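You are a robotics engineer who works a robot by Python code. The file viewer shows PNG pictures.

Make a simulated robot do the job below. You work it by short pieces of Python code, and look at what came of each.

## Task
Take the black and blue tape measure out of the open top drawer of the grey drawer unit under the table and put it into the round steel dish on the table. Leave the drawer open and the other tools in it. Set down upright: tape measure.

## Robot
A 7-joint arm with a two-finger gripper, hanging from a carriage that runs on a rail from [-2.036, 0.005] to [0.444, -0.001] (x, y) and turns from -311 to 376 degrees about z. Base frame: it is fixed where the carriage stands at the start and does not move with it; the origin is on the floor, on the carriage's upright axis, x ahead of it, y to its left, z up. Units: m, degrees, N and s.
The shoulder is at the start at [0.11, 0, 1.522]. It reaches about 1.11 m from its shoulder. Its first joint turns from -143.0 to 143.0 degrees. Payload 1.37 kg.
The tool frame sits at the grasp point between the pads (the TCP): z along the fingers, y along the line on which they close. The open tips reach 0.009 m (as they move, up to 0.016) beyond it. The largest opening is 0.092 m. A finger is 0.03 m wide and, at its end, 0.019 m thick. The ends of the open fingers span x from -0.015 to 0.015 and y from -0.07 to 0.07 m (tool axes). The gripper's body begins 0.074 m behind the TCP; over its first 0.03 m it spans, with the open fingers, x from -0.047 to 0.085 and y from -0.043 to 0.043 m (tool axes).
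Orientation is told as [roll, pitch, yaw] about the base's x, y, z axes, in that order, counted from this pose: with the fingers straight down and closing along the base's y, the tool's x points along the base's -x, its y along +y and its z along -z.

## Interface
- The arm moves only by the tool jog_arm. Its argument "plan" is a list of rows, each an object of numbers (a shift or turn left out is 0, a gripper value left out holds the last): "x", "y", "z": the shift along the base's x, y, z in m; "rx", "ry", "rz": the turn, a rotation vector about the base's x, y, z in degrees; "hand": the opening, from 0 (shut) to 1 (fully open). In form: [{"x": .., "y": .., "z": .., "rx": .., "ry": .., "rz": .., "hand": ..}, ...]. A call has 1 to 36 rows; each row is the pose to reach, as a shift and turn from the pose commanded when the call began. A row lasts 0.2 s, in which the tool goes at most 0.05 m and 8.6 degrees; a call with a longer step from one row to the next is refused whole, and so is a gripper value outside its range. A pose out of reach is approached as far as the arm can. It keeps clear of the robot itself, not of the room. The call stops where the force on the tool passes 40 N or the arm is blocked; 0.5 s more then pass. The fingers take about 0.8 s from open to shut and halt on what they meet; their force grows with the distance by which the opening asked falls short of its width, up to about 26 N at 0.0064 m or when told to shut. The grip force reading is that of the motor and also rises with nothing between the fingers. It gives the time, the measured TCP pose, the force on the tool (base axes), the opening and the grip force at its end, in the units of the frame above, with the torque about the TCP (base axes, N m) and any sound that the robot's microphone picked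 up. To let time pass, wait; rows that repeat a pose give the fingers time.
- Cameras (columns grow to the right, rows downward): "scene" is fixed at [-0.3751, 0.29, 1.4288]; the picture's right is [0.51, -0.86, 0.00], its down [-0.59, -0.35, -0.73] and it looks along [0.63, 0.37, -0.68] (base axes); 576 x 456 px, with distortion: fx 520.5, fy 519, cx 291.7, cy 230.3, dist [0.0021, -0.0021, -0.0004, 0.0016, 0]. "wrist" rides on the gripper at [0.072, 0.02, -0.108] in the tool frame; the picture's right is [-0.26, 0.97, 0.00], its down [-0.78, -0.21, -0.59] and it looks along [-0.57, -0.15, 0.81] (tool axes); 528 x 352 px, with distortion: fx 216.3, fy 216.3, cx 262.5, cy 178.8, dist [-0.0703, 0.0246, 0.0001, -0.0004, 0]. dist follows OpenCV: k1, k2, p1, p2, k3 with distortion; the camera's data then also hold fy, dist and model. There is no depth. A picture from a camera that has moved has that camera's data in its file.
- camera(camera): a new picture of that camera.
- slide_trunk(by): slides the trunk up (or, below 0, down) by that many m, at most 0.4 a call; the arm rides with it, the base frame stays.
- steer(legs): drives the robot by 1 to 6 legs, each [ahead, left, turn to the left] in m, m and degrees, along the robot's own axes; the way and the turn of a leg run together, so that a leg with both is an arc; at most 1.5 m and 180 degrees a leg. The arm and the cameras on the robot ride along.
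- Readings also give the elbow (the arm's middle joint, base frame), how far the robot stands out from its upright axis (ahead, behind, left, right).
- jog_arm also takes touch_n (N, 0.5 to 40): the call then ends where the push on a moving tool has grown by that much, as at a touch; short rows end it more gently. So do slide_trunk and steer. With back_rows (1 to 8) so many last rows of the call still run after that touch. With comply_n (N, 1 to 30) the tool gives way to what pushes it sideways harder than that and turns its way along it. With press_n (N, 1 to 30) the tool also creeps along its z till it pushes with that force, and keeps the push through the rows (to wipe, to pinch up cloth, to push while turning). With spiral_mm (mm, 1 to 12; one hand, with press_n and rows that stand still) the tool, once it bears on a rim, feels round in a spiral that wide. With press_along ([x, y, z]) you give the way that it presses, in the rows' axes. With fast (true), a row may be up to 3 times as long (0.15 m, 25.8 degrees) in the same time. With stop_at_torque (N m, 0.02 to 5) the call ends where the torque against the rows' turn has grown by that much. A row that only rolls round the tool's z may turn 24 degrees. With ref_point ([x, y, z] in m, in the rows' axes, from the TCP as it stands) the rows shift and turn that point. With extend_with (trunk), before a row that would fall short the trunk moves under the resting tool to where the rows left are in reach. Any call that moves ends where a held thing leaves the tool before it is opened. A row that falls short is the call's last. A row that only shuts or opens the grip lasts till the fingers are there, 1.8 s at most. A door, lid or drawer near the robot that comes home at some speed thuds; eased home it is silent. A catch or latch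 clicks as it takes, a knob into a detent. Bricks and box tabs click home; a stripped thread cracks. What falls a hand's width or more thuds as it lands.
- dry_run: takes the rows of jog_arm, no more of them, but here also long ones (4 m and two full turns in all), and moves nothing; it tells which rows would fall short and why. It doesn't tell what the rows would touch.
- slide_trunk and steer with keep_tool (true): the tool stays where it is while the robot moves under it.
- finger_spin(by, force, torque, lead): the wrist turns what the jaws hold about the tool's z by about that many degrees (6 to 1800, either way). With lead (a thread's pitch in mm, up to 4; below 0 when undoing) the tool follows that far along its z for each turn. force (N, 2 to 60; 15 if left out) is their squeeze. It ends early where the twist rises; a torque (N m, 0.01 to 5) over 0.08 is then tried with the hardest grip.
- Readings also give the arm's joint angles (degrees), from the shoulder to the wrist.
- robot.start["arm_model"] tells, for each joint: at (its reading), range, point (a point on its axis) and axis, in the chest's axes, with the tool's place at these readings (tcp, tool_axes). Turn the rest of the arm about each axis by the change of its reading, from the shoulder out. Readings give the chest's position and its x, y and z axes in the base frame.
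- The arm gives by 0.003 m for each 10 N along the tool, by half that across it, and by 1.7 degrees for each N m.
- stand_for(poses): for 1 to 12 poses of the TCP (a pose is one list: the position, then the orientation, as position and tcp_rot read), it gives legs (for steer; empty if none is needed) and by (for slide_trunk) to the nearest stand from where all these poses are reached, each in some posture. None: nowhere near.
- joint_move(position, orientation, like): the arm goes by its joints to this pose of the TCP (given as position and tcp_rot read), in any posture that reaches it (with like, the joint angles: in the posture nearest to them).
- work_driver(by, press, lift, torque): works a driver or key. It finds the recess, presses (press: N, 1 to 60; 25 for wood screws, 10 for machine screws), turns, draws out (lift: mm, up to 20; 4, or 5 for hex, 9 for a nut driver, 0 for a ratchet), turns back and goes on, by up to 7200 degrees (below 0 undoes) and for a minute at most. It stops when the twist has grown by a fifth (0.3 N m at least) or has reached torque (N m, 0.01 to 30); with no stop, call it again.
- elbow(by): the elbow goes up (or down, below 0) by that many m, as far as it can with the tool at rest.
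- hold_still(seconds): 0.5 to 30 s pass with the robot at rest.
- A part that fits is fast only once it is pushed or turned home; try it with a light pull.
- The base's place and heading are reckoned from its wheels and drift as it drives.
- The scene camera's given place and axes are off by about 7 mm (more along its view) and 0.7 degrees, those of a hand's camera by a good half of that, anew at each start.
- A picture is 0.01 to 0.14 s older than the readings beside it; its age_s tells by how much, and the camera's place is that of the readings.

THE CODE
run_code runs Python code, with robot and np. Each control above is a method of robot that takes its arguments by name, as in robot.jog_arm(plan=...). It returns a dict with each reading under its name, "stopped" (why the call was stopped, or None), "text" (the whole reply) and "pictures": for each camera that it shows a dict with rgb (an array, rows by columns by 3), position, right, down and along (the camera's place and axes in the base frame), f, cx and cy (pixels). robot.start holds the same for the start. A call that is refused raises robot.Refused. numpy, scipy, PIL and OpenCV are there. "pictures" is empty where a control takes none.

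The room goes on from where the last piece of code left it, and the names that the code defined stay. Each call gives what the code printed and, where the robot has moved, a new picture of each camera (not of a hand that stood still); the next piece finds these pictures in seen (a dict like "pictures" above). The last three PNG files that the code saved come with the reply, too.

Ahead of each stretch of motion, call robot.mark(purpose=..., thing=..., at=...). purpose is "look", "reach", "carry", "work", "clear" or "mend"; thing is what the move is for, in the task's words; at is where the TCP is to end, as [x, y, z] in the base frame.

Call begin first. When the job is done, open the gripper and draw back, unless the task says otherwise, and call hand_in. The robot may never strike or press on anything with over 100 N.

Request:
begin()

```text
The code runs in /workdir/runs/start0.
time: 0.0
position: [0.5192, 0.4168, 0.9961]
tcp_rot: [0.0, 0.0, -0.1]
force: [1.6, 1.1, 0.9]
wrist_torque: [-0.02, 0.01, -0.04]
gripper_width: 0.0916
grip_force: 0.0
joint angles: [-8.9, 13.1, -34.1, 16.7, -54.4, -39.3, 33.5]
elbow: [0.3296, 0.2928, 1.2161]
trunk travel left (down, up): [-0.354, 0.227]
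robot x, y, heading: [-0.0016, 0.0023, -0.1]
stands out: [0.587, 0.14, 0.488, 0.1]
chest position: [-0.0, -0.0006, 1.4364]
chest axes: [[1.0, 0.0, 0.0], [0.0, 1.0, 0.0], [0.0, 0.0, 1.0]]
at 0 s; pictures: scene, wrist
```

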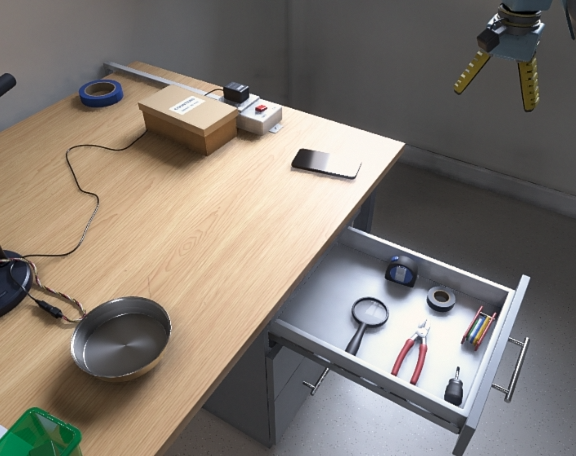

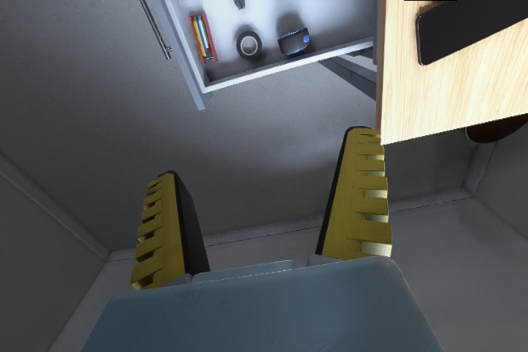

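```python
import cv2, numpy as np
from PIL import Image
print(robot.start.keys())
print(robot.start['arm_model'])
P0=robot.start['pictures']
for k,p in P0.items():
    print(k,{a:b for a,b in p.items() if a!='rgb'})
def crop(p,box,s,name):
    im=Image.fromarray(np.asarray(p['rgb']).astype(np.uint8)).crop(box)
    im=im.resize((im.width*s,im.height*s),Image.BICUBIC); im.save(name)
crop(P0['scene'],(320,210,540,430),5,'a.png')
crop(P0['wrist'],(170,0,400,120),5,'b.png')
crop(P0['scene'],(40,270,200,400),6,'c.png')
```

```text
dict_keys(['stopped', 'text', 'time', 'position', 'tcp_rot', 'force', 'wrist_torque', 'gripper_width', 'grip_force', 'joint angles', 'elbow', 'trunk travel left (down, up)', 'robot x, y, heading', 'stands out', 'chest position', 'chest axes', 'pictures', 'arm_model'])
{'at': [-8.91, 13.11, -34.13, 16.7, -54.45, -39.34, 33.47], 'range': [[-141.0, 141.0], [-24.0, 37.0], [-36.0, 36.0], [-17.0, 37.0], [-164.0, 164.0], [-39.0, 39.0], [-172.0, 172.0]], 'point': [[0.11, 0.0, 0.085], [0.155, 0.0071, -0.1276], [0.2271, 0.0571, -0.224], [0.3314, 0.2935, -0.2217], [0.3816, 0.3267, -0.1896], [0.5184, 0.4169, -0.2272], [0.5184, 0.4169, -0.2872]], 'axis': [[0.0, 0.0, -1.0], [0.4644, -2.9638, 0.0], [-1.5285, -0.2395, -1.2674], [2.5555, -1.099, -2.8743], [0.7372, 0.4858, 0.4697], [1.6515, -2.5045, -0.0015], [-0.0005, 0.0003, -1.0]], 'slides': [False, False, False, False, False, False, False], 'tcp': [0.5183, 0.4169, -0.4402], 'tool_axes': [[-1.0, 0.0012, 0.0005], [0.0012, 1.0, 0.0003], [-0.0005, 0.0003, -1.0]]}
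scene {'position': array([-0.3751,  0.29  ,  1.4288]), 'right': array([ 0.5067, -0.8621,  0.    ]), 'down': array([-0.5898, -0.3467, -0.7293]), 'along': array([ 0.6287,  0.3696, -0.6842]), 'f': 520.5, 'cx': 291.7, 'cy': 230.3, 'fy': 519.0, 'dist': array([ 0.0021, -0.0021, -0.0004,  0.0016,  0.    ]), 'model': 'radial', 'age_s': 0.077}
wrist {'position': array([0.4474, 0.4362, 1.1045]), 'right': array([ 0.2632,  0.9648, -0.0024]), 'down': array([ 0.7798, -0.2113,  0.5894]), 'along': array([ 0.568 , -0.157 , -0.8079]), 'f': 216.3, 'cx': 262.5, 'cy': 178.8, 'fy': 216.3, 'dist': array([-0.0703,  0.0246,  0.0001, -0.0004,  0.    ]), 'model': 'radial', 'age_s': 0.052}
at 0 s; pictures: a.png, b.png, c.png
```

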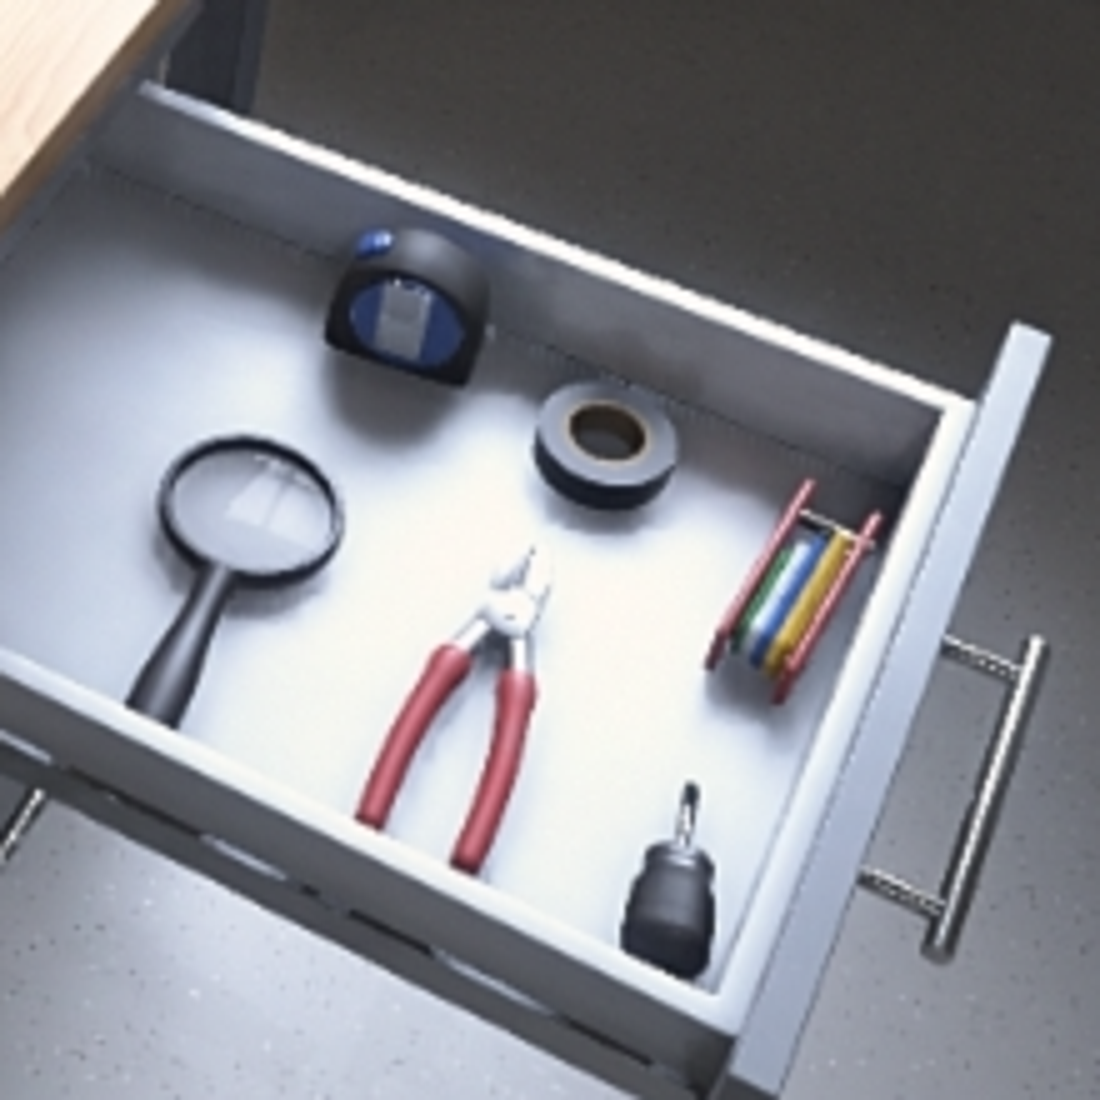

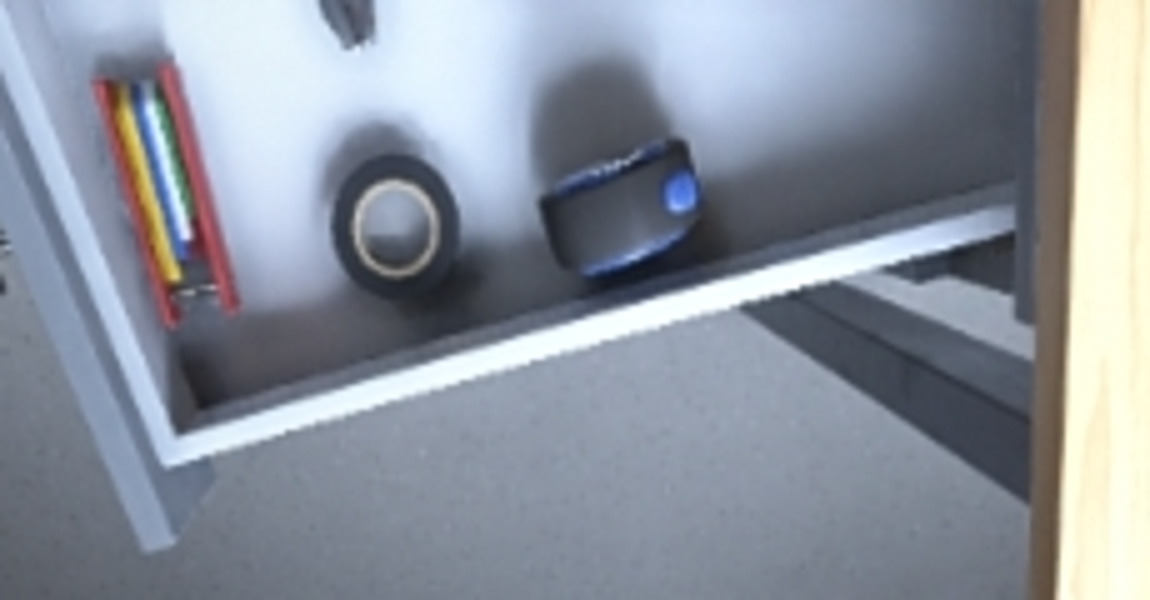

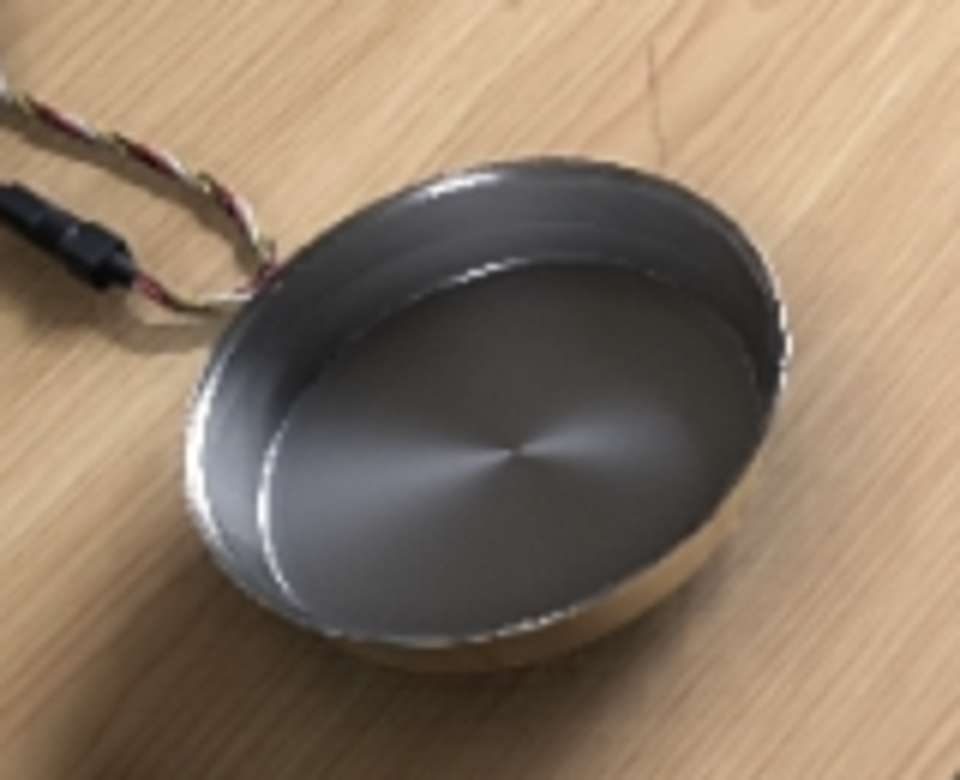

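```python
def KK(p): return np.array([[p['f'],0,p['cx']],[0,p.get('fy',p['f']),p['cy']],[0,0,1]])
def RR(p): return np.array([p['right'],p['down'],p['along']])
def ray(p,uv):
    q=cv2.undistortPoints(np.array([[uv]],float),KK(p),np.array(p['dist']))[0,0]
    d=RR(p).T@np.array([q[0],q[1],1]); return np.array(p['position']),d/np.linalg.norm(d)
def proj(p,X):
    X=np.atleast_2d(X).astype(float)
    c=(X-p['position'])@RR(p).T
    return cv2.projectPoints(c,np.zeros(3),np.zeros(3),KK(p),np.array(p['dist']))[0][:,0]
def onz(p,uv,z):
    o,d=ray(p,uv); return o+d*(z-o[2])/d[2]
def tri(*obs):
    A=np.zeros((3,3));b=np.zeros(3);rs=[ray(*o) for o in obs]
    for o,d in rs:
        M=np.eye(3)-np.outer(d,d);A+=M;b+=M@o
    X=np.linalg.solve(A,b)
    return X.round(4),[round(float(np.linalg.norm(np.cross(X-o,d))),4) for o,d in rs]
S=P0['scene'];W=P0['wrist']
sa=lambda x,y:(320+(x+.5)/5-.5,210+(y+.5)/5-.5)
wb=lambda x,y:(170+(x+.5)/5-.5,(y+.5)/5-.5)
for n,a,b in [('button',sa(374,242),wb(679,192)),('roll',sa(607,431),wb(396,228)),('inner corner',sa(945,410),wb(175,437)),('front corner out',sa(1052,337),wb(143,552)),('front corner in',sa(1015,322),wb(175,543)),('plier tip',sa(535,545),wb(357,45)),('red1',sa(810,483),wb(233,310)),('red2',sa(877,515),wb(172,325)),('table corner',(405.5,143.5),(381.5,144.5))]:
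    print(n,tri((S,a),(W,b)))
crop(S,(280,120,420,200),7,'a.png')
crop(W,(360,0,528,160),6,'b.png')
crop(S,(376,245,430,295),18,'c.png')
```

```text
button (array([0.4954, 0.52  , 0.5259]), [0.0037, 0.0037])
roll (array([0.478 , 0.3887, 0.4813]), [0.0024, 0.0024])
inner corner (array([0.5358, 0.2547, 0.5174]), [0.0001, 0.0001])
front corner out (array([0.581 , 0.2234, 0.5415]), [0.0013, 0.0013])
front corner in (array([0.5817, 0.2407, 0.5411]), [0.0004, 0.0004])
plier tip (array([0.401 , 0.3943, 0.4775]), [0.0012, 0.0012])
red1 (array([0.4907, 0.2976, 0.4863]), [0.0017, 0.0017])
red2 (array([0.4883, 0.2655, 0.4862]), [0.0006, 0.0006])
table corner (array([0.6992, 0.6063, 0.7128]), [0.0107, 0.0107])
at 0 s; pictures: a.png, b.png, c.png
```

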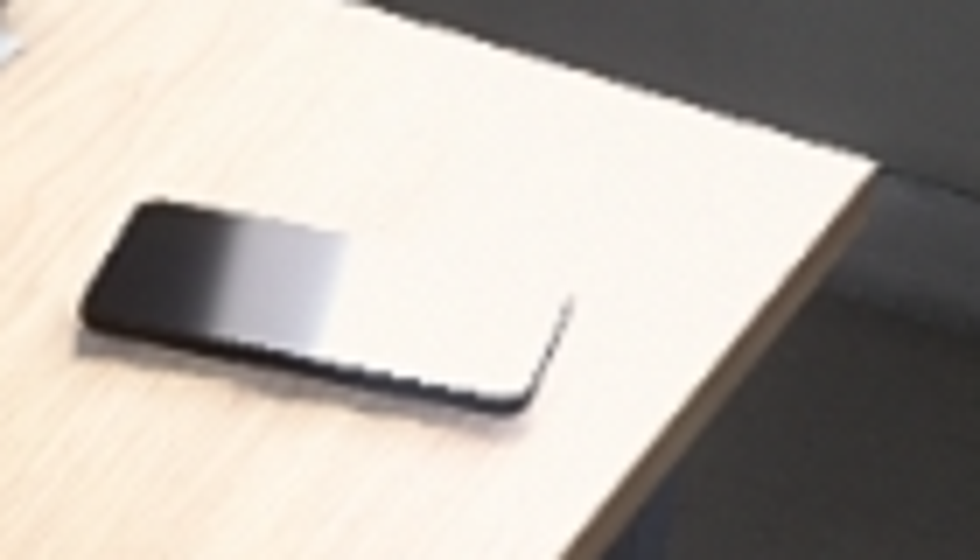

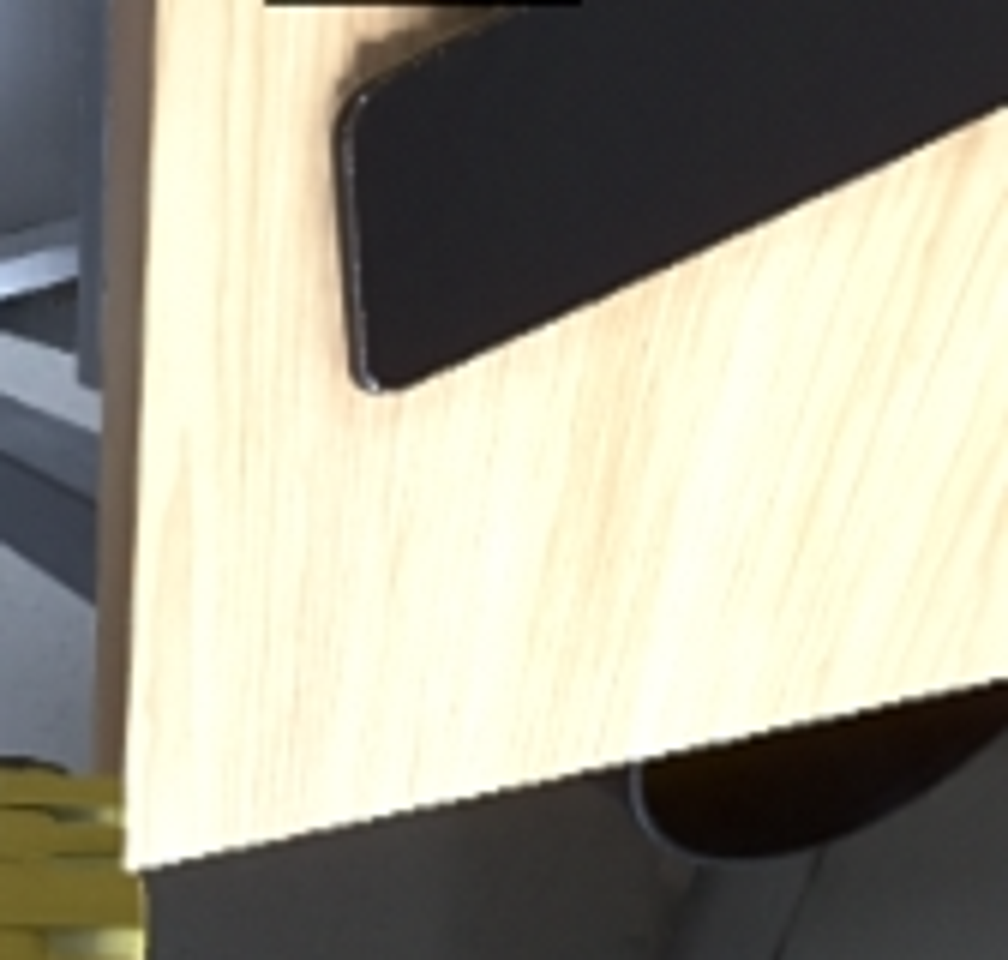

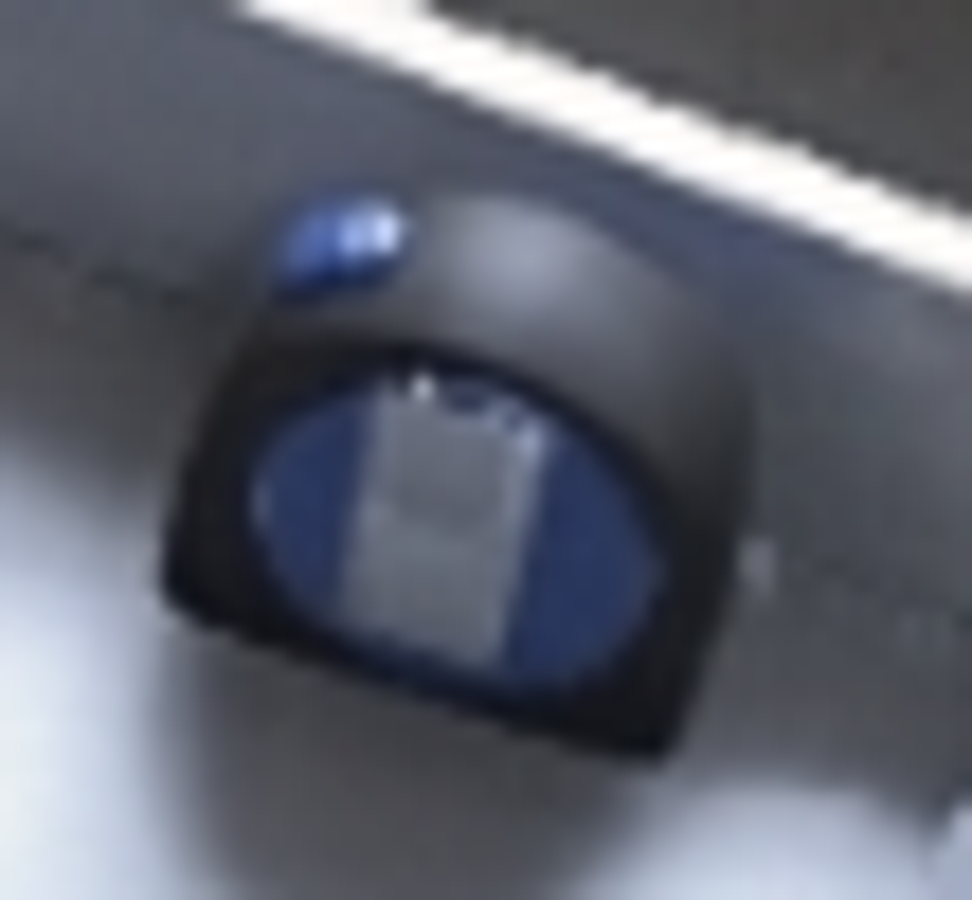

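```python
sc=lambda x,y:(376+(x+.5)/18-.5,245+(y+.5)/18-.5)
print('phone',tri((S,(280+528/7-.5,120+402/7-.5)),(W,(360+355/6-.5,95/6-.5))),tri((S,(280+572/7-.5,120+285/7-.5)),(W,(360+368/6-.5,392/6-.5))))
for z in (0.455,0.465):
    print(z,[onz(S,sc(*q),z).round(3) for q in [(165,597),(665,765),(760,565)]])
    print('wall foot',[onz(S,sa(*q),z).round(3) for q in [(90,160),(500,332),(890,495)]])
for z in (0.50,):
    print([onz(W,wb(*q),z).round(3) for q in [(540,197),(682,138),(702,215),(565,268)]])
print('wall top inner W',[onz(W,wb(*q),0.518).round(3) for q in [(175,437),(600,312),(1010,202)]])
print('wall top outer W',[onz(W,wb(*q),0.518).round(3) for q in [(170,467),(600,342),(1010,230)]])
print('wall top inner S',[onz(S,sa(*q),0.518).round(3) for q in [(140,90),(500,235),(945,410)]])
print('near wall S',[onz(S,sa(*q),0.518).round(3) for q in [(0,648),(715,995)]])
print('table edge W',[onz(W,q,0.72).round(3) for q in [(385.5,0),(381,144)]])
print('table edge S',[onz(S,q,0.72).round(3) for q in [(405,143),(270,312),(155,455)]])
dc=lambda x,y:(40+(x+.5)/6-.5,270+(y+.5)/6-.5)
for z in (0.71,0.72,0.73): print('dish',onz(S,dc(515,452),z))
print([onz(S,dc(*q),0.755).round(3) for q in [(188,450),(550,157),(790,345),(430,642)]])
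crop(W,(270,15,325,65),18,'a.png')
```

```text
phone (array([0.4894, 0.6432, 0.7322]), [0.0085, 0.0085]) (array([0.5581, 0.6586, 0.7289]), [0.0076, 0.0076])
0.455 [array([0.488, 0.529, 0.455]), array([0.494, 0.458, 0.455]), array([0.535, 0.46 , 0.455])]
wall foot [array([0.544, 0.688, 0.455]), array([0.537, 0.456, 0.455]), array([0.532, 0.262, 0.455])]
0.465 [array([0.479, 0.526, 0.465]), array([0.485, 0.456, 0.465]), array([0.526, 0.458, 0.465])]
wall foot [array([0.534, 0.684, 0.465]), array([0.528, 0.454, 0.465]), array([0.523, 0.262, 0.465])]
[array([0.482, 0.463, 0.5  ]), array([0.476, 0.532, 0.5  ]), array([0.51 , 0.537, 0.5  ]), array([0.515, 0.468, 0.5  ])]
wall top inner W [array([0.536, 0.255, 0.518]), array([0.536, 0.479, 0.518]), array([0.538, 0.675, 0.518])]
wall top outer W [array([0.549, 0.246, 0.518]), array([0.55 , 0.476, 0.518]), array([0.55 , 0.675, 0.518])]
wall top inner S [array([0.543, 0.663, 0.518]), array([0.538, 0.467, 0.518]), array([0.535, 0.255, 0.518])]
near wall S [array([0.204, 0.563, 0.518]), array([0.202, 0.259, 0.518])]
table edge W [array([0.461, 0.612, 0.72 ]), array([0.697, 0.614, 0.72 ])]
table edge S [array([0.682, 0.593, 0.72 ]), array([0.081, 0.601, 0.72 ]), array([-0.205,  0.606,  0.72 ])]
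dish [-0.08931377  0.77360856  0.71      ]
dish [-0.09328965  0.76688056  0.72      ]
dish [-0.09726553  0.76015256  0.73      ]
[array([-0.149,  0.816,  0.755]), array([-0.03 ,  0.804,  0.755]), array([-0.046,  0.705,  0.755]), array([-0.158,  0.722,  0.755])]
at 0 s; pictures: a.png
```

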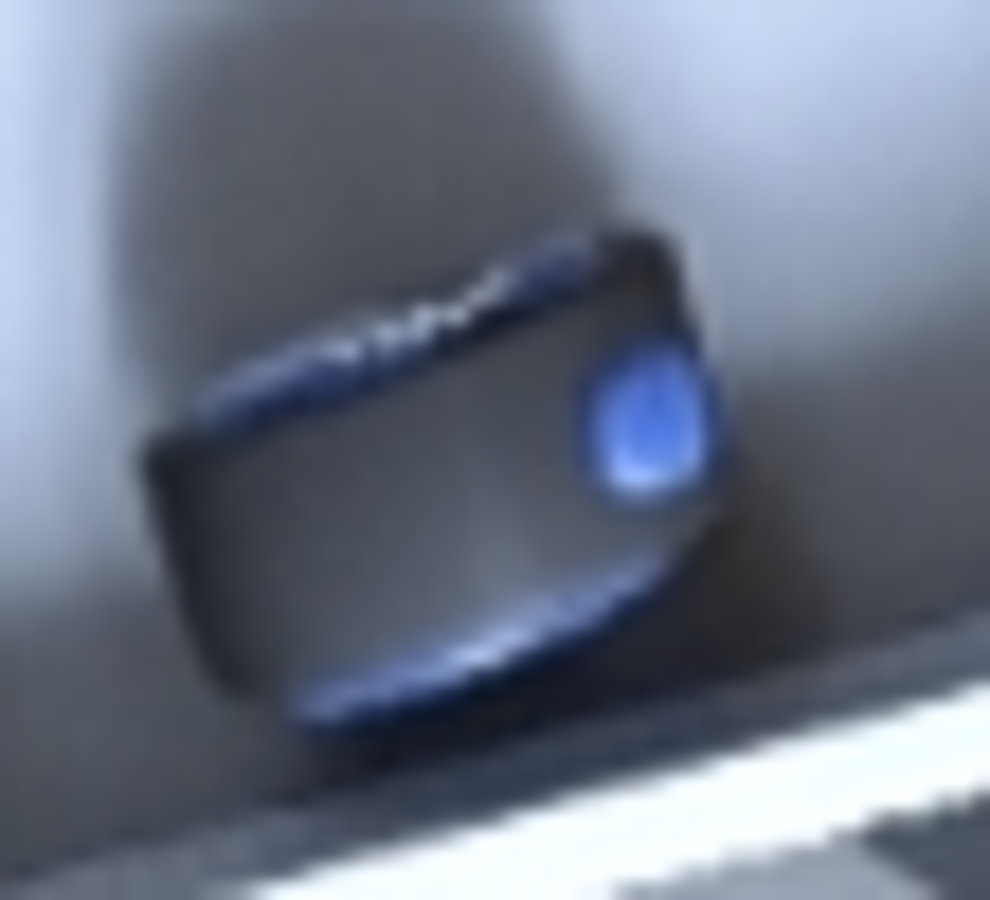

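```python
r=robot.stand_for(poses=[[0.497,0.497,0.48,0,0,5],[0.497,0.497,0.62,0,0,5],[0.45,0.48,0.85,0,0,5],[-0.093,0.767,0.85,0,0,5],[-0.093,0.767,0.745,0,0,5]])
print(r['text'])
r=robot.stand_for(poses=[[0.497,0.497,0.47,0,0,5],[0.497,0.497,0.62,0,0,5],[0.40,0.48,0.83,0,0,15],[-0.093,0.767,0.83,0,0,50],[-0.093,0.767,0.745,0,0,50]])
print(r['text'])
r=robot.dry_run(plan=[dict(x=-0.022,y=0.08,z=-z,rz=5) for z in (0.1,0.2,0.3,0.35,0.4,0.45,0.52)])
print(r['text'])
crop(S,(440,0,576,125),7,'a.png')
```

```text
legs: None
by: None
legs: None
by: None
would fall short: row 3, 4, 5, 6, 7 (row 3: the arm can't take that pose from this posture; short by 0.069 m and 0.0 degrees; the last pose is in reach with the trunk moved by -0.3 m; with extend_with the robot looks for a place from which the rows are in reach)
at 0 s; pictures: scene, wrist, a.png
```

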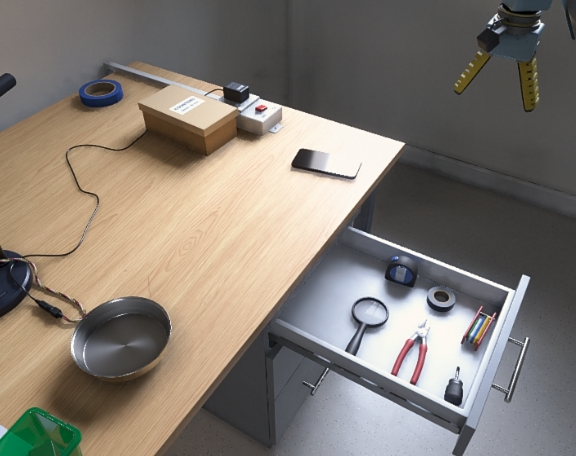

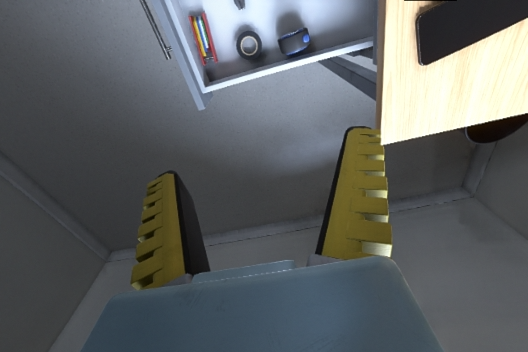

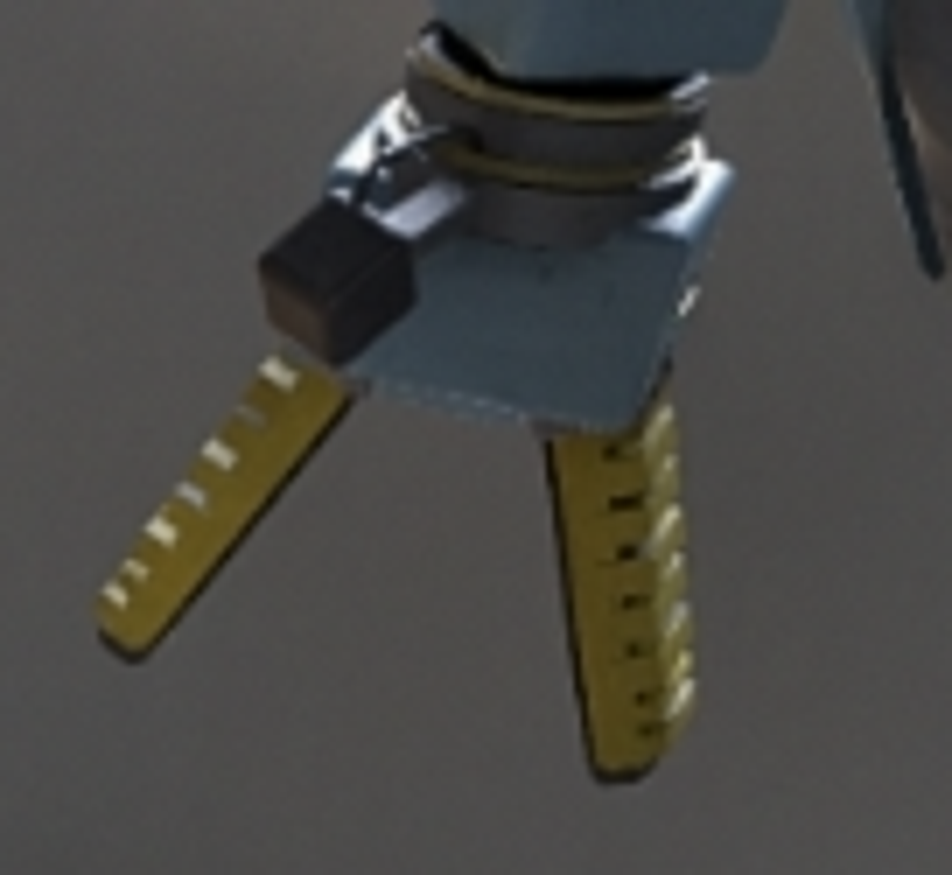

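```python
from scipy.spatial.transform import Rotation as Rot
R0=np.diag([-1.,1,-1])
def toolR(rpy): return Rot.from_euler('xyz',rpy,degrees=True).as_matrix()@R0
def onplane(p,uv,pt,n):
    o,d=ray(p,uv); return o+d*np.dot(np.array(pt)-o,n)/np.dot(d,n)
T=np.array(robot.start['position']);Rt=toolR(robot.start['tcp_rot'])
for q in [(172,173),(186,274),(149,183),(131,287),(349,129),(323,255),(381,131),(392,255)]:
    X=onplane(W,q,T+Rt[:,0]*0.015,Rt[:,0]); print(q,(Rt.T@(X-T)).round(4))
for q in [(177,174),(191,274),(345,131),(316,254)]:
    X=onplane(W,q,T+Rt[:,0]*0.014,Rt[:,0]); print('pad',q,(Rt.T@(X-T)).round(4))
crop(W,(110,110,410,310),4,'a.png')
for yaw in (5,95,-85):
    for ps in ([[0.497,0.497,0.48,0,0,yaw]],[[0.497,0.497,0.48,0,0,yaw],[0.497,0.497,0.62,0,0,yaw]],[[-0.093,0.767,0.83,0,0,yaw],[-0.093,0.767,0.745,0,0,yaw]]):
        print(ps,robot.stand_for(poses=ps)['text'].replace('\n',' '))
```

```text
(172, 173) [ 0.015  -0.0535 -0.0012]
(186, 274) [ 0.015 -0.022 -0.071]
(149, 183) [ 0.015  -0.0672 -0.0066]
(131, 287) [ 0.015  -0.0421 -0.0732]
(349, 129) [0.015  0.0522 0.0009]
(323, 255) [ 0.015   0.0219 -0.0715]
(381, 131) [ 0.015   0.065  -0.0089]
(392, 255) [ 0.015   0.0397 -0.075 ]
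pad (177, 174) [ 0.014  -0.0503 -0.0021]
pad (191, 274) [ 0.014  -0.0208 -0.0706]
pad (345, 131) [0.014  0.0502 0.0016]
pad (316, 254) [ 0.014   0.02   -0.0701]
[[0.497, 0.497, 0.48, 0, 0, 5]] legs: [[0.3022, -0.0007, 0.0], [0.0, 0.0, 15.0]] by: -0.3
[[0.497, 0.497, 0.48, 0, 0, 5], [0.497, 0.497, 0.62, 0, 0, 5]] legs: [[0.2272, -0.0005, 0.0]] by: -0.3
[[-0.093, 0.767, 0.83, 0, 0, 5], [-0.093, 0.767, 0.745, 0, 0, 5]] legs: [[0.0, 0.0, 60.0]] by: -0.3
[[0.497, 0.497, 0.48, 0, 0, 95]] legs: [[0.3022, -0.0007, 0.0], [0.0, 0.0, 15.0]] by: -0.3
[[0.497, 0.497, 0.48, 0, 0, 95], [0.497, 0.497, 0.62, 0, 0, 95]] legs: [[0.2272, -0.0005, 0.0]] by: -0.3
[[-0.093, 0.767, 0.83, 0, 0, 95], [-0.093, 0.767, 0.745, 0, 0, 95]] legs: [[0.0, 0.0, 60.0]] by: -0.3
[[0.497, 0.497, 0.48, 0, 0, -85]] legs: [[0.3022, -0.0007, 0.0], [0.0, 0.0, 15.0]] by: -0.3
[[0.497, 0.497, 0.48, 0, 0, -85], [0.497, 0.497, 0.62, 0, 0, -85]] legs: [[0.2272, -0.0005, 0.0]] by: -0.3
[[-0.093, 0.767, 0.83, 0, 0, -85], [-0.093, 0.767, 0.745, 0, 0, -85]] legs: [[0.0, 0.0, 60.0]] by: -0.3
at 0 s; pictures: scene, wrist, a.png
```

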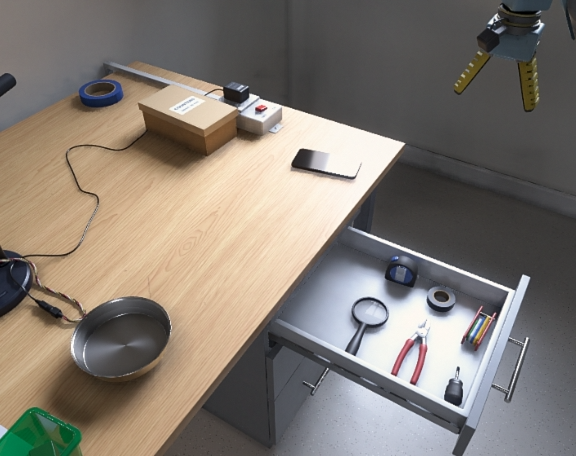

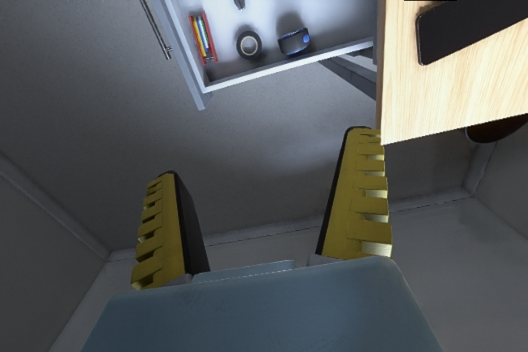

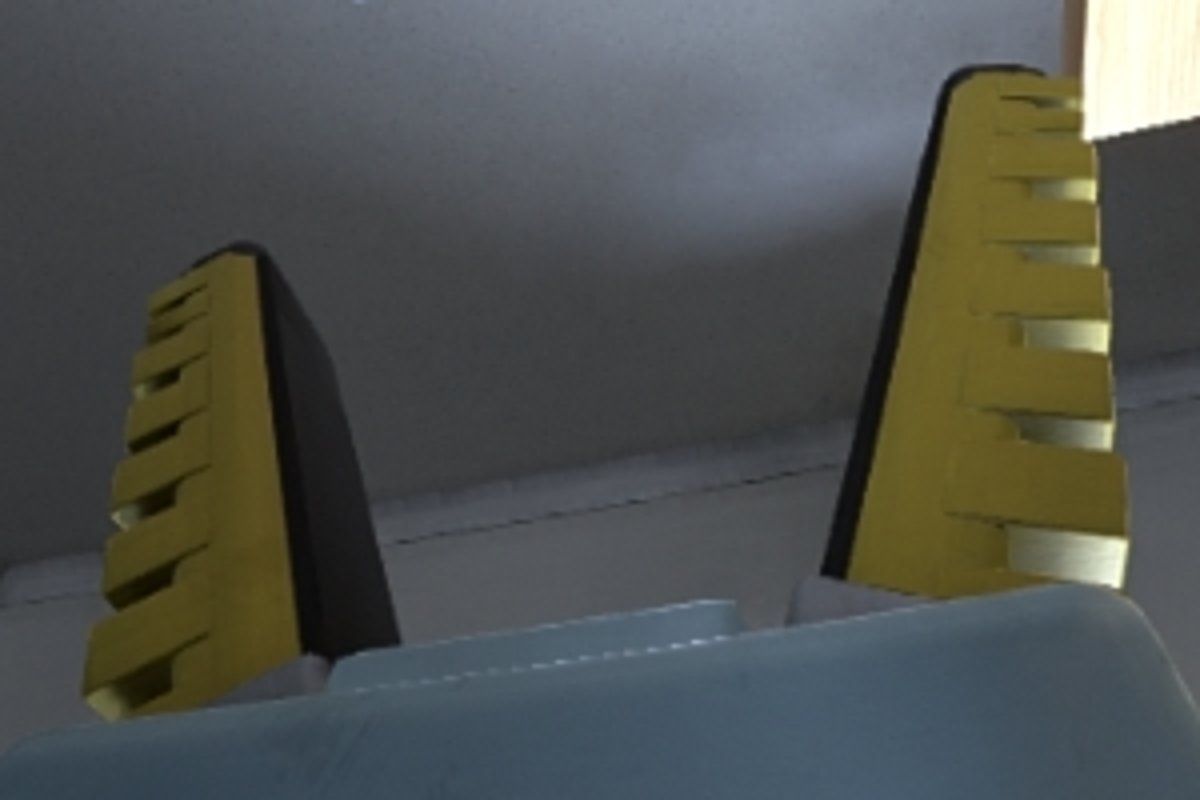

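```python
from scipy.optimize import least_squares
AM=robot.start['arm_model'];at=np.array(AM['at']);rng=np.array(AM['range']);pts=np.array(AM['point']);axs=np.array(AM['axis'])
def fk(q):
    R=np.eye(3);t=np.zeros(3);J=[]
    for i in range(7):
        J.append(R@pts[i]+t)
        Ri=Rot.from_rotvec(axs[i]*np.radians(q[i]-at[i])).as_matrix()
        t=t+R@(pts[i]-Ri@pts[i]);R=R@Ri
    return R@np.array(AM['tcp'])+t,R@np.array(AM['tool_axes']).T,np.array(J)
def ik(p,rpy,stand,q0=at):
    cx,h,dz=stand;Rc=Rot.from_euler('z',h,degrees=True).as_matrix();c=np.array([cx,0,1.4364+dz])
    pl=Rc.T@(np.array(p)-c);Rl=Rc.T@toolR(rpy);sc_=np.linalg.norm(axs,axis=1)
    def f(q):
        a,b,_=fk(q);return np.r_[(a-pl)*100,Rot.from_matrix(b@Rl.T).as_rotvec()*30,(q-q0)*sc_*2e-4]
    s=least_squares(f,np.clip(q0,rng[:,0]+.01,rng[:,1]-.01),bounds=(rng[:,0],rng[:,1]))
    a,b,J=fk(s.x);J=J@Rc.T+c
    return s.x.round(1),round(float(np.linalg.norm(a-pl)),4),round(float(np.degrees(Rot.from_matrix(b@Rl.T).magnitude())),1),J[3].round(2)
for st in [(0,0,-.3),(0,0,-.34),(0.054,9.5,-.33),(0.227,0,-.3)]:
    print(st)
    for z in (0.48,0.6,0.7,0.83): print('  ',z,*ik([0.497,0.497,z],[0,0,5],st))
for st in [(0,60,-.3),(0,60,-.2),(0,60,-.1),(0,50,-.2),(-0.05,60,-.2),(-0.09,70,-.2)]:
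    print(st)
    for z in (0.745,0.83): print('  ',z,*ik([-0.093,0.767,z],[0,0,60],st))
```

```text
(0, 0, -0.3)
   0.48 [-39.9  14.4  -6.3  11.5  -8.8 -28.2  43.7] 0.0454 5.1 [0.33 0.3  0.83]
   0.6 [-40.3  17.9  -6.6  11.5  -7.8 -33.1  44.6] 0.0092 1.2 [0.35 0.33 0.89]
   0.7 [-26.3  18.8 -19.2  13.5 -22.3 -38.3  45. ] 0.0 0.0 [0.35 0.33 0.93]
   0.83 [-19.2  25.8 -22.1   9.1  -9.7 -39.   53.2] 0.0 0.0 [0.38 0.31 1.05]
(0, 0, -0.34)
   0.48 [-40.1  15.5  -6.4  11.5  -8.5 -29.8  44. ] 0.0312 3.7 [0.34 0.31 0.81]
   0.6 [-40.3  19.2  -6.7  11.5  -7.3 -34.7  44.9] 0.0012 0.2 [0.36 0.33 0.87]
   0.7 [-21.4  20.2 -23.   12.6 -23.4 -39.   47.3] 0.0 0.0 [0.36 0.32 0.92]
   0.83 [-23.7  28.5 -17.7   7.7  -3.  -39.   52.7] 0.0 0.0 [0.38 0.31 1.05]
(0.054, 9.5, -0.33)
   0.48 [-33.5  14.8  -6.4  11.5  -9.1 -30.1  46.9] 0.005 0.6 [0.37 0.34 0.8 ]
   0.6 [-11.3  12.3 -29.4  15.8 -47.  -36.8  39.9] 0.0 0.0 [0.34 0.34 0.85]
   0.7 [ -2.3  15.6 -36.   12.9 -46.6 -39.   47.8] 0.0078 0.8 [0.37 0.33 0.92]
   0.83 [  6.8  26.8 -35.3   7.7 -10.3 -39.   63.2] 0.0 0.0 [0.41 0.29 1.05]
(0.227, 0, -0.3)
   0.48 [-36.9   7.1 -26.   15.  -47.4 -30.5  55.2] 0.0 0.0 [0.4  0.33 0.8 ]
   0.6 [-38.    6.6 -36.   20.4 -69.3 -35.7  41.5] 0.0 0.0 [0.35 0.34 0.86]
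   0.7 [-46.1   9.7 -36.   23.9 -75.8 -39.   34.5] 0.0176 3.8 [0.31 0.35 0.89]
   0.83 [-14.1  34.1 -36.   -1.3  11.8 -29.5  80.4] 0.0 0.0 [0.48 0.31 1.16]
(0, 60, -0.3)
   0.745 [-30.5  22.7  -6.8  11.5  -5.3 -37.   40.9] 0.0275 3.7 [-0.04  0.51  0.98]
   0.83 [-30.3  25.6  -6.7  10.9  -3.4 -39.   41.6] 0.0263 3.7 [-0.04  0.51  1.04]
(0, 60, -0.2)
   0.745 [-30.6  19.6  -6.7  11.5  -6.8 -33.5  40.3] 0.0389 5.0 [-0.04  0.5   1.02]
   0.83 [-30.5  22.2  -6.8  11.5  -5.6 -36.5  40.8] 0.0285 3.8 [-0.04  0.51  1.07]
(0, 60, -0.1)
   0.745 [-30.4  16.7  -6.5  11.5  -7.8 -29.8  39.5] 0.0621 7.3 [-0.04  0.48  1.07]
   0.83 [-30.6  19.2  -6.7  11.5  -7.  -32.9  40.2] 0.0416 5.3 [-0.04  0.5   1.11]
(0, 50, -0.2)
   0.745 [-41.6  19.7  -6.7  11.5  -6.7 -33.1  41.3] 0.0485 6.2 [-0.03  0.49  1.02]
   0.83 [-41.6  22.3  -6.7  11.5  -5.5 -36.1  41.8] 0.0381 5.1 [-0.03  0.49  1.07]
(-0.05, 60, -0.2)
   0.745 [-26.5  19.6  -6.7  11.5  -6.9 -33.7  36.1] 0.0328 4.2 [-0.06  0.5   1.02]
   0.83 [-26.4  22.2  -6.8  11.5  -5.6 -36.7  36.6] 0.0225 3.0 [-0.06  0.51  1.07]
(-0.09, 70, -0.2)
   0.745 [-11.7  19.5  -6.7  11.5  -7.  -34.   31.3] 0.0235 3.0 [-0.09  0.52  1.02]
   0.83 [-11.6  22.2  -6.8  11.5  -5.7 -37.1  31.8] 0.0132 1.8 [-0.08  0.52  1.07]
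at 0 s; pictures: none, as the robot has not moved
```

```python
def dry(path,cur,yaw0=0,n=30):
    path=[np.r_[cur,yaw0]]+[np.array(p,float) for p in path]
    L=np.r_[0,np.cumsum([np.linalg.norm((b-a)[:3])+abs(b[3]-a[3])*.002 for a,b in zip(path,path[1:])])]
    Q=np.array([[np.interp(s,L,[p[k] for p in path]) for k in range(4)] for s in np.linspace(0,L[-1],n+1)[1:]])
    r=robot.dry_run(plan=[dict(x=q[0]-cur[0],y=q[1]-cur[1],z=q[2]-cur[2],rz=q[3]-yaw0) for q in Q])
    return r['text']
for z in (0.85,0.80,0.78,0.76,0.74):
    print(z,dry([[0.497,0.497,0.95,5],[0.497,0.497,z,5]],T,n=10), ik([0.497,0.497,z],[0,0,5],(0,0,0))[1:3])
# the dish as seen from a carriage turned by h
for h in (55,60,70,85):
  for dz in (-0.34,-0.2):
    p=Rot.from_euler('z',-h,degrees=True).apply([-0.093,0.767,0])
    print(h,dz,p.round(3),dry([[p[0],p[1],0.83-dz,5],[p[0],p[1],0.735-dz,5]],T,n=16))
```

```text
0.85 every row is in reach (0.022, 2.7)
0.8 every row is in reach (0.038, 4.4)
0.78 every row is in reach (0.0454, 5.1)
0.76 would fall short: row 10 (row 10: the arm can't take that pose from this posture; short by 0.004 m and 0.0 degrees; the last pose is in reach with the trunk moved by -0.05 m; with extend_with the robot looks for a place from which the rows are in reach) (0.0533, 5.8)
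0.74 would fall short: row 10 (row 10: the arm can't take that pose from this posture; short by 0.026 m and 0.0 degrees; the last pose is in reach with the trunk moved by -0.05 m; with extend_with the robot looks for a place from which the rows are in reach) (0.0617, 6.5)
55 -0.34 [0.575 0.516 0.   ] every row is in reach
55 -0.2 [0.575 0.516 0.   ] every row is in reach
60 -0.34 [0.618 0.464 0.   ] every row is in reach
60 -0.2 [0.618 0.464 0.   ] every row is in reach
70 -0.34 [0.689 0.35  0.   ] would fall short: row 2, 3, 4, 5, 6, 7 (row 2: joint 3, 6 at its end (1 is at the shoulder); short by 0.012 m and 0.0 degrees; another posture of the arm reaches the last pose; with extend_with the robot looks for a place from which the rows are in reach)
70 -0.2 [0.689 0.35  0.   ] every row is in reach
85 -0.34 [0.756 0.159 0.   ] would fall short: row 2, 3, 4, 5, 6, 7, 8, 9, 10, 11, 12, 13, 14, 15, 16 (row 2: joint 3, 6 at its end (1 is at the shoulder); short by 0.031 m and 0.0 degrees; another posture of the arm reaches the last pose; with extend_with the robot looks for a place from which the rows are in reach)
85 -0.2 [0.756 0.159 0.   ] every row is in reach
at 0 s; pictures: scene, wrist
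```

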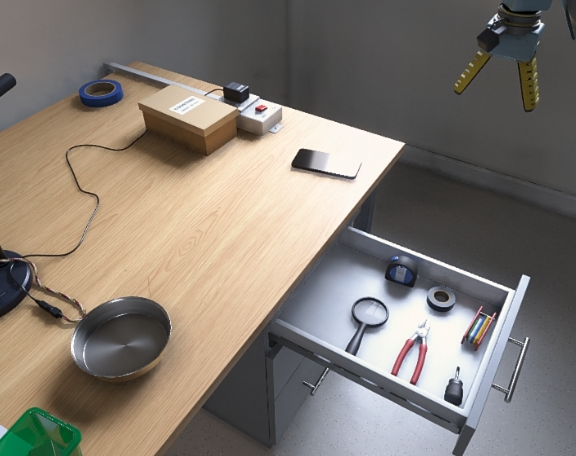

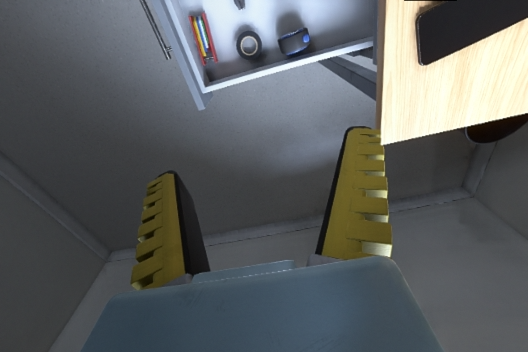

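```python
for dz in (-0.33,):
    print('grasp+lift',dry([[0.497,0.497,0.6-dz,5],[0.497,0.497,0.475-dz,5],[0.497,0.497,0.83-dz,5]],T,n=30))
    print('to dish',dry([[0.497,0.497,0.6-dz,5],[0.45,0.5,0.82-dz,10],[0.2,0.68,0.83-dz,35],[-0.093,0.767,0.83-dz,60],[-0.093,0.767,0.735-dz,60]],T,n=36))
```

```text
grasp+lift every row is in reach
to dish would fall short: row 8, 9, 10, 11, 12, 13, 14, 15, 16, 17, 18, 19, 29, 30, 31, 32, 33, 34, 35, 36 (row 8: joint 3, 6 at its end (1 is at the shoulder); short by 0.011 m and 0.0 degrees; no clear posture reaches the last pose from here; it does with the tool turned by [14.0, 4.0, 0.0] degrees about the base axes; with extend_with the robot looks for a place from which the rows are in reach)
at 0 s; pictures: scene, wrist
```

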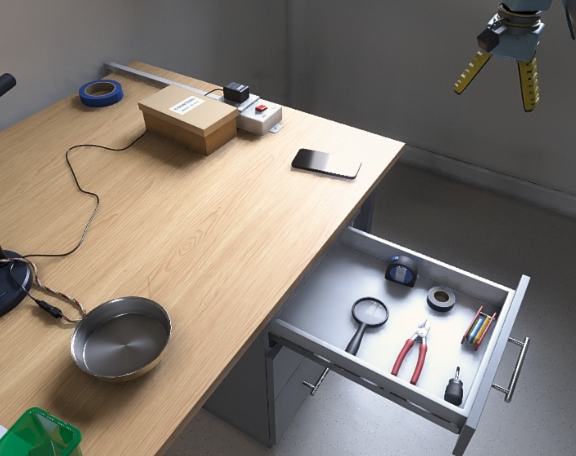

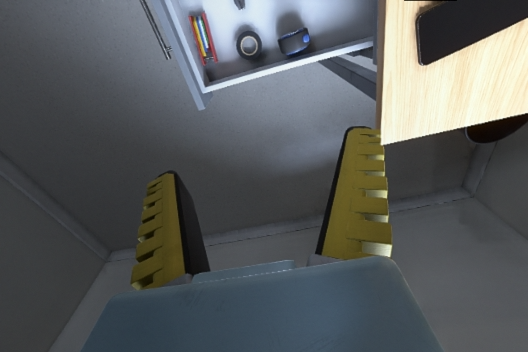

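```python
robot.mark(purpose="reach",thing="black and blue tape measure",at=[0.519,0.417,0.676])
r=robot.slide_trunk(by=-0.32);print(r['text'])
```

```text
time: 4.4
position: [0.5172, 0.417, 0.6784]
tcp_rot: [0.0, 0.0, -0.1]
force: [0.5, 0.1, 0.9]
wrist_torque: [0.01, 0.02, -0.01]
gripper_width: 0.0916
grip_force: 0.0
joint angles: [-8.8, 13.1, -34.2, 16.7, -54.6, -39.3, 33.5]
elbow: [0.3318, 0.2902, 0.8976]
trunk travel left (down, up): [-0.034, 0.547]
robot x, y, heading: [-0.0016, 0.0023, -0.1]
stands out: [0.587, 0.14, 0.488, 0.1]
chest position: [0.0008, -0.0004, 1.1178]
chest axes: [[1.0, 0.0, 0.0001], [0.0, 1.0, 0.0001], [-0.0001, -0.0001, 1.0]]
at 4 s; pictures: scene, wrist
```

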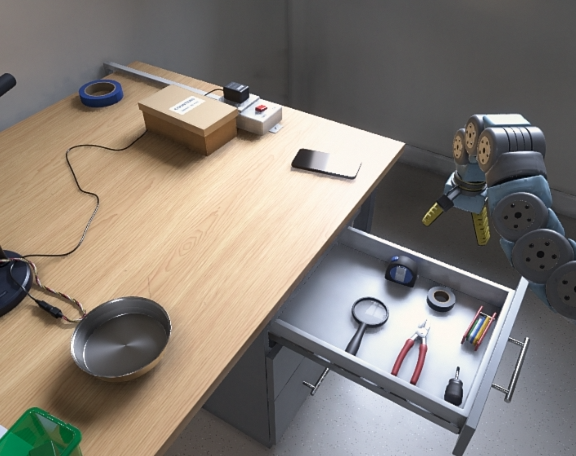

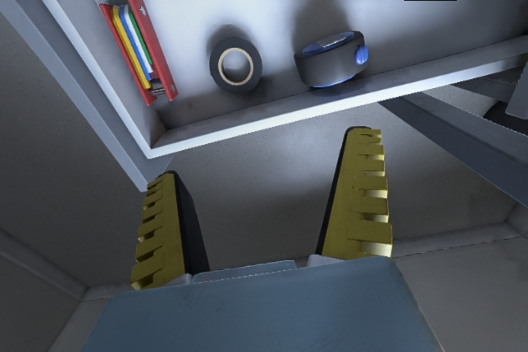

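```python
W1=seen['wrist'];S1=seen['scene'];r1=r
def avgpic(cam,n=6):
    ps=[robot.camera(camera=cam)['pictures'][cam] for _ in range(n)]
    p=dict(ps[-1]);p['rgb']=np.mean([np.asarray(q['rgb'],float) for q in ps],0);return p
W1=avgpic('wrist')
def cropg(p,box,s,name,g=0.65,marks=None,lines=None):
    a=(255*(np.asarray(p['rgb'],float)/255)**g).astype(np.uint8)
    im=Image.fromarray(a).crop(box);im=np.array(im.resize((im.width*s,im.height*s),Image.BICUBIC))
    f=lambda uv:tuple(int(round(v)) for v in ((uv[0]-box[0]+.5)*s-.5,(uv[1]-box[1]+.5)*s-.5))
    for X in (marks or []): cv2.circle(im,f(proj(p,X)[0]),3,(255,0,0),-1)
    for L in (lines or []):
        cv2.polylines(im,[np.array([f(u) for u in proj(p,np.array(L))],np.int32)],False,(0,255,0),1)
    Image.fromarray(im).save(name)
cropg(W1,(280,15,385,105),11,'a.png')
cropg(W1,(130,0,420,170),4,'b.png')
print({a:b for a,b in W1.items() if a!='rgb'})
```

```text
{'position': array([0.4456, 0.4378, 0.7862]), 'right': array([ 2.626e-01,  9.649e-01, -3.000e-04]), 'down': array([ 0.7804, -0.2121,  0.5882]), 'along': array([ 0.5676, -0.1546, -0.8087]), 'f': 216.3, 'cx': 262.5, 'cy': 178.8, 'fy': 216.3, 'dist': array([-0.0703,  0.0246,  0.0001, -0.0004,  0.    ]), 'model': 'radial', 'age_s': 0.039}
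at 4 s; pictures: a.png, b.png
```

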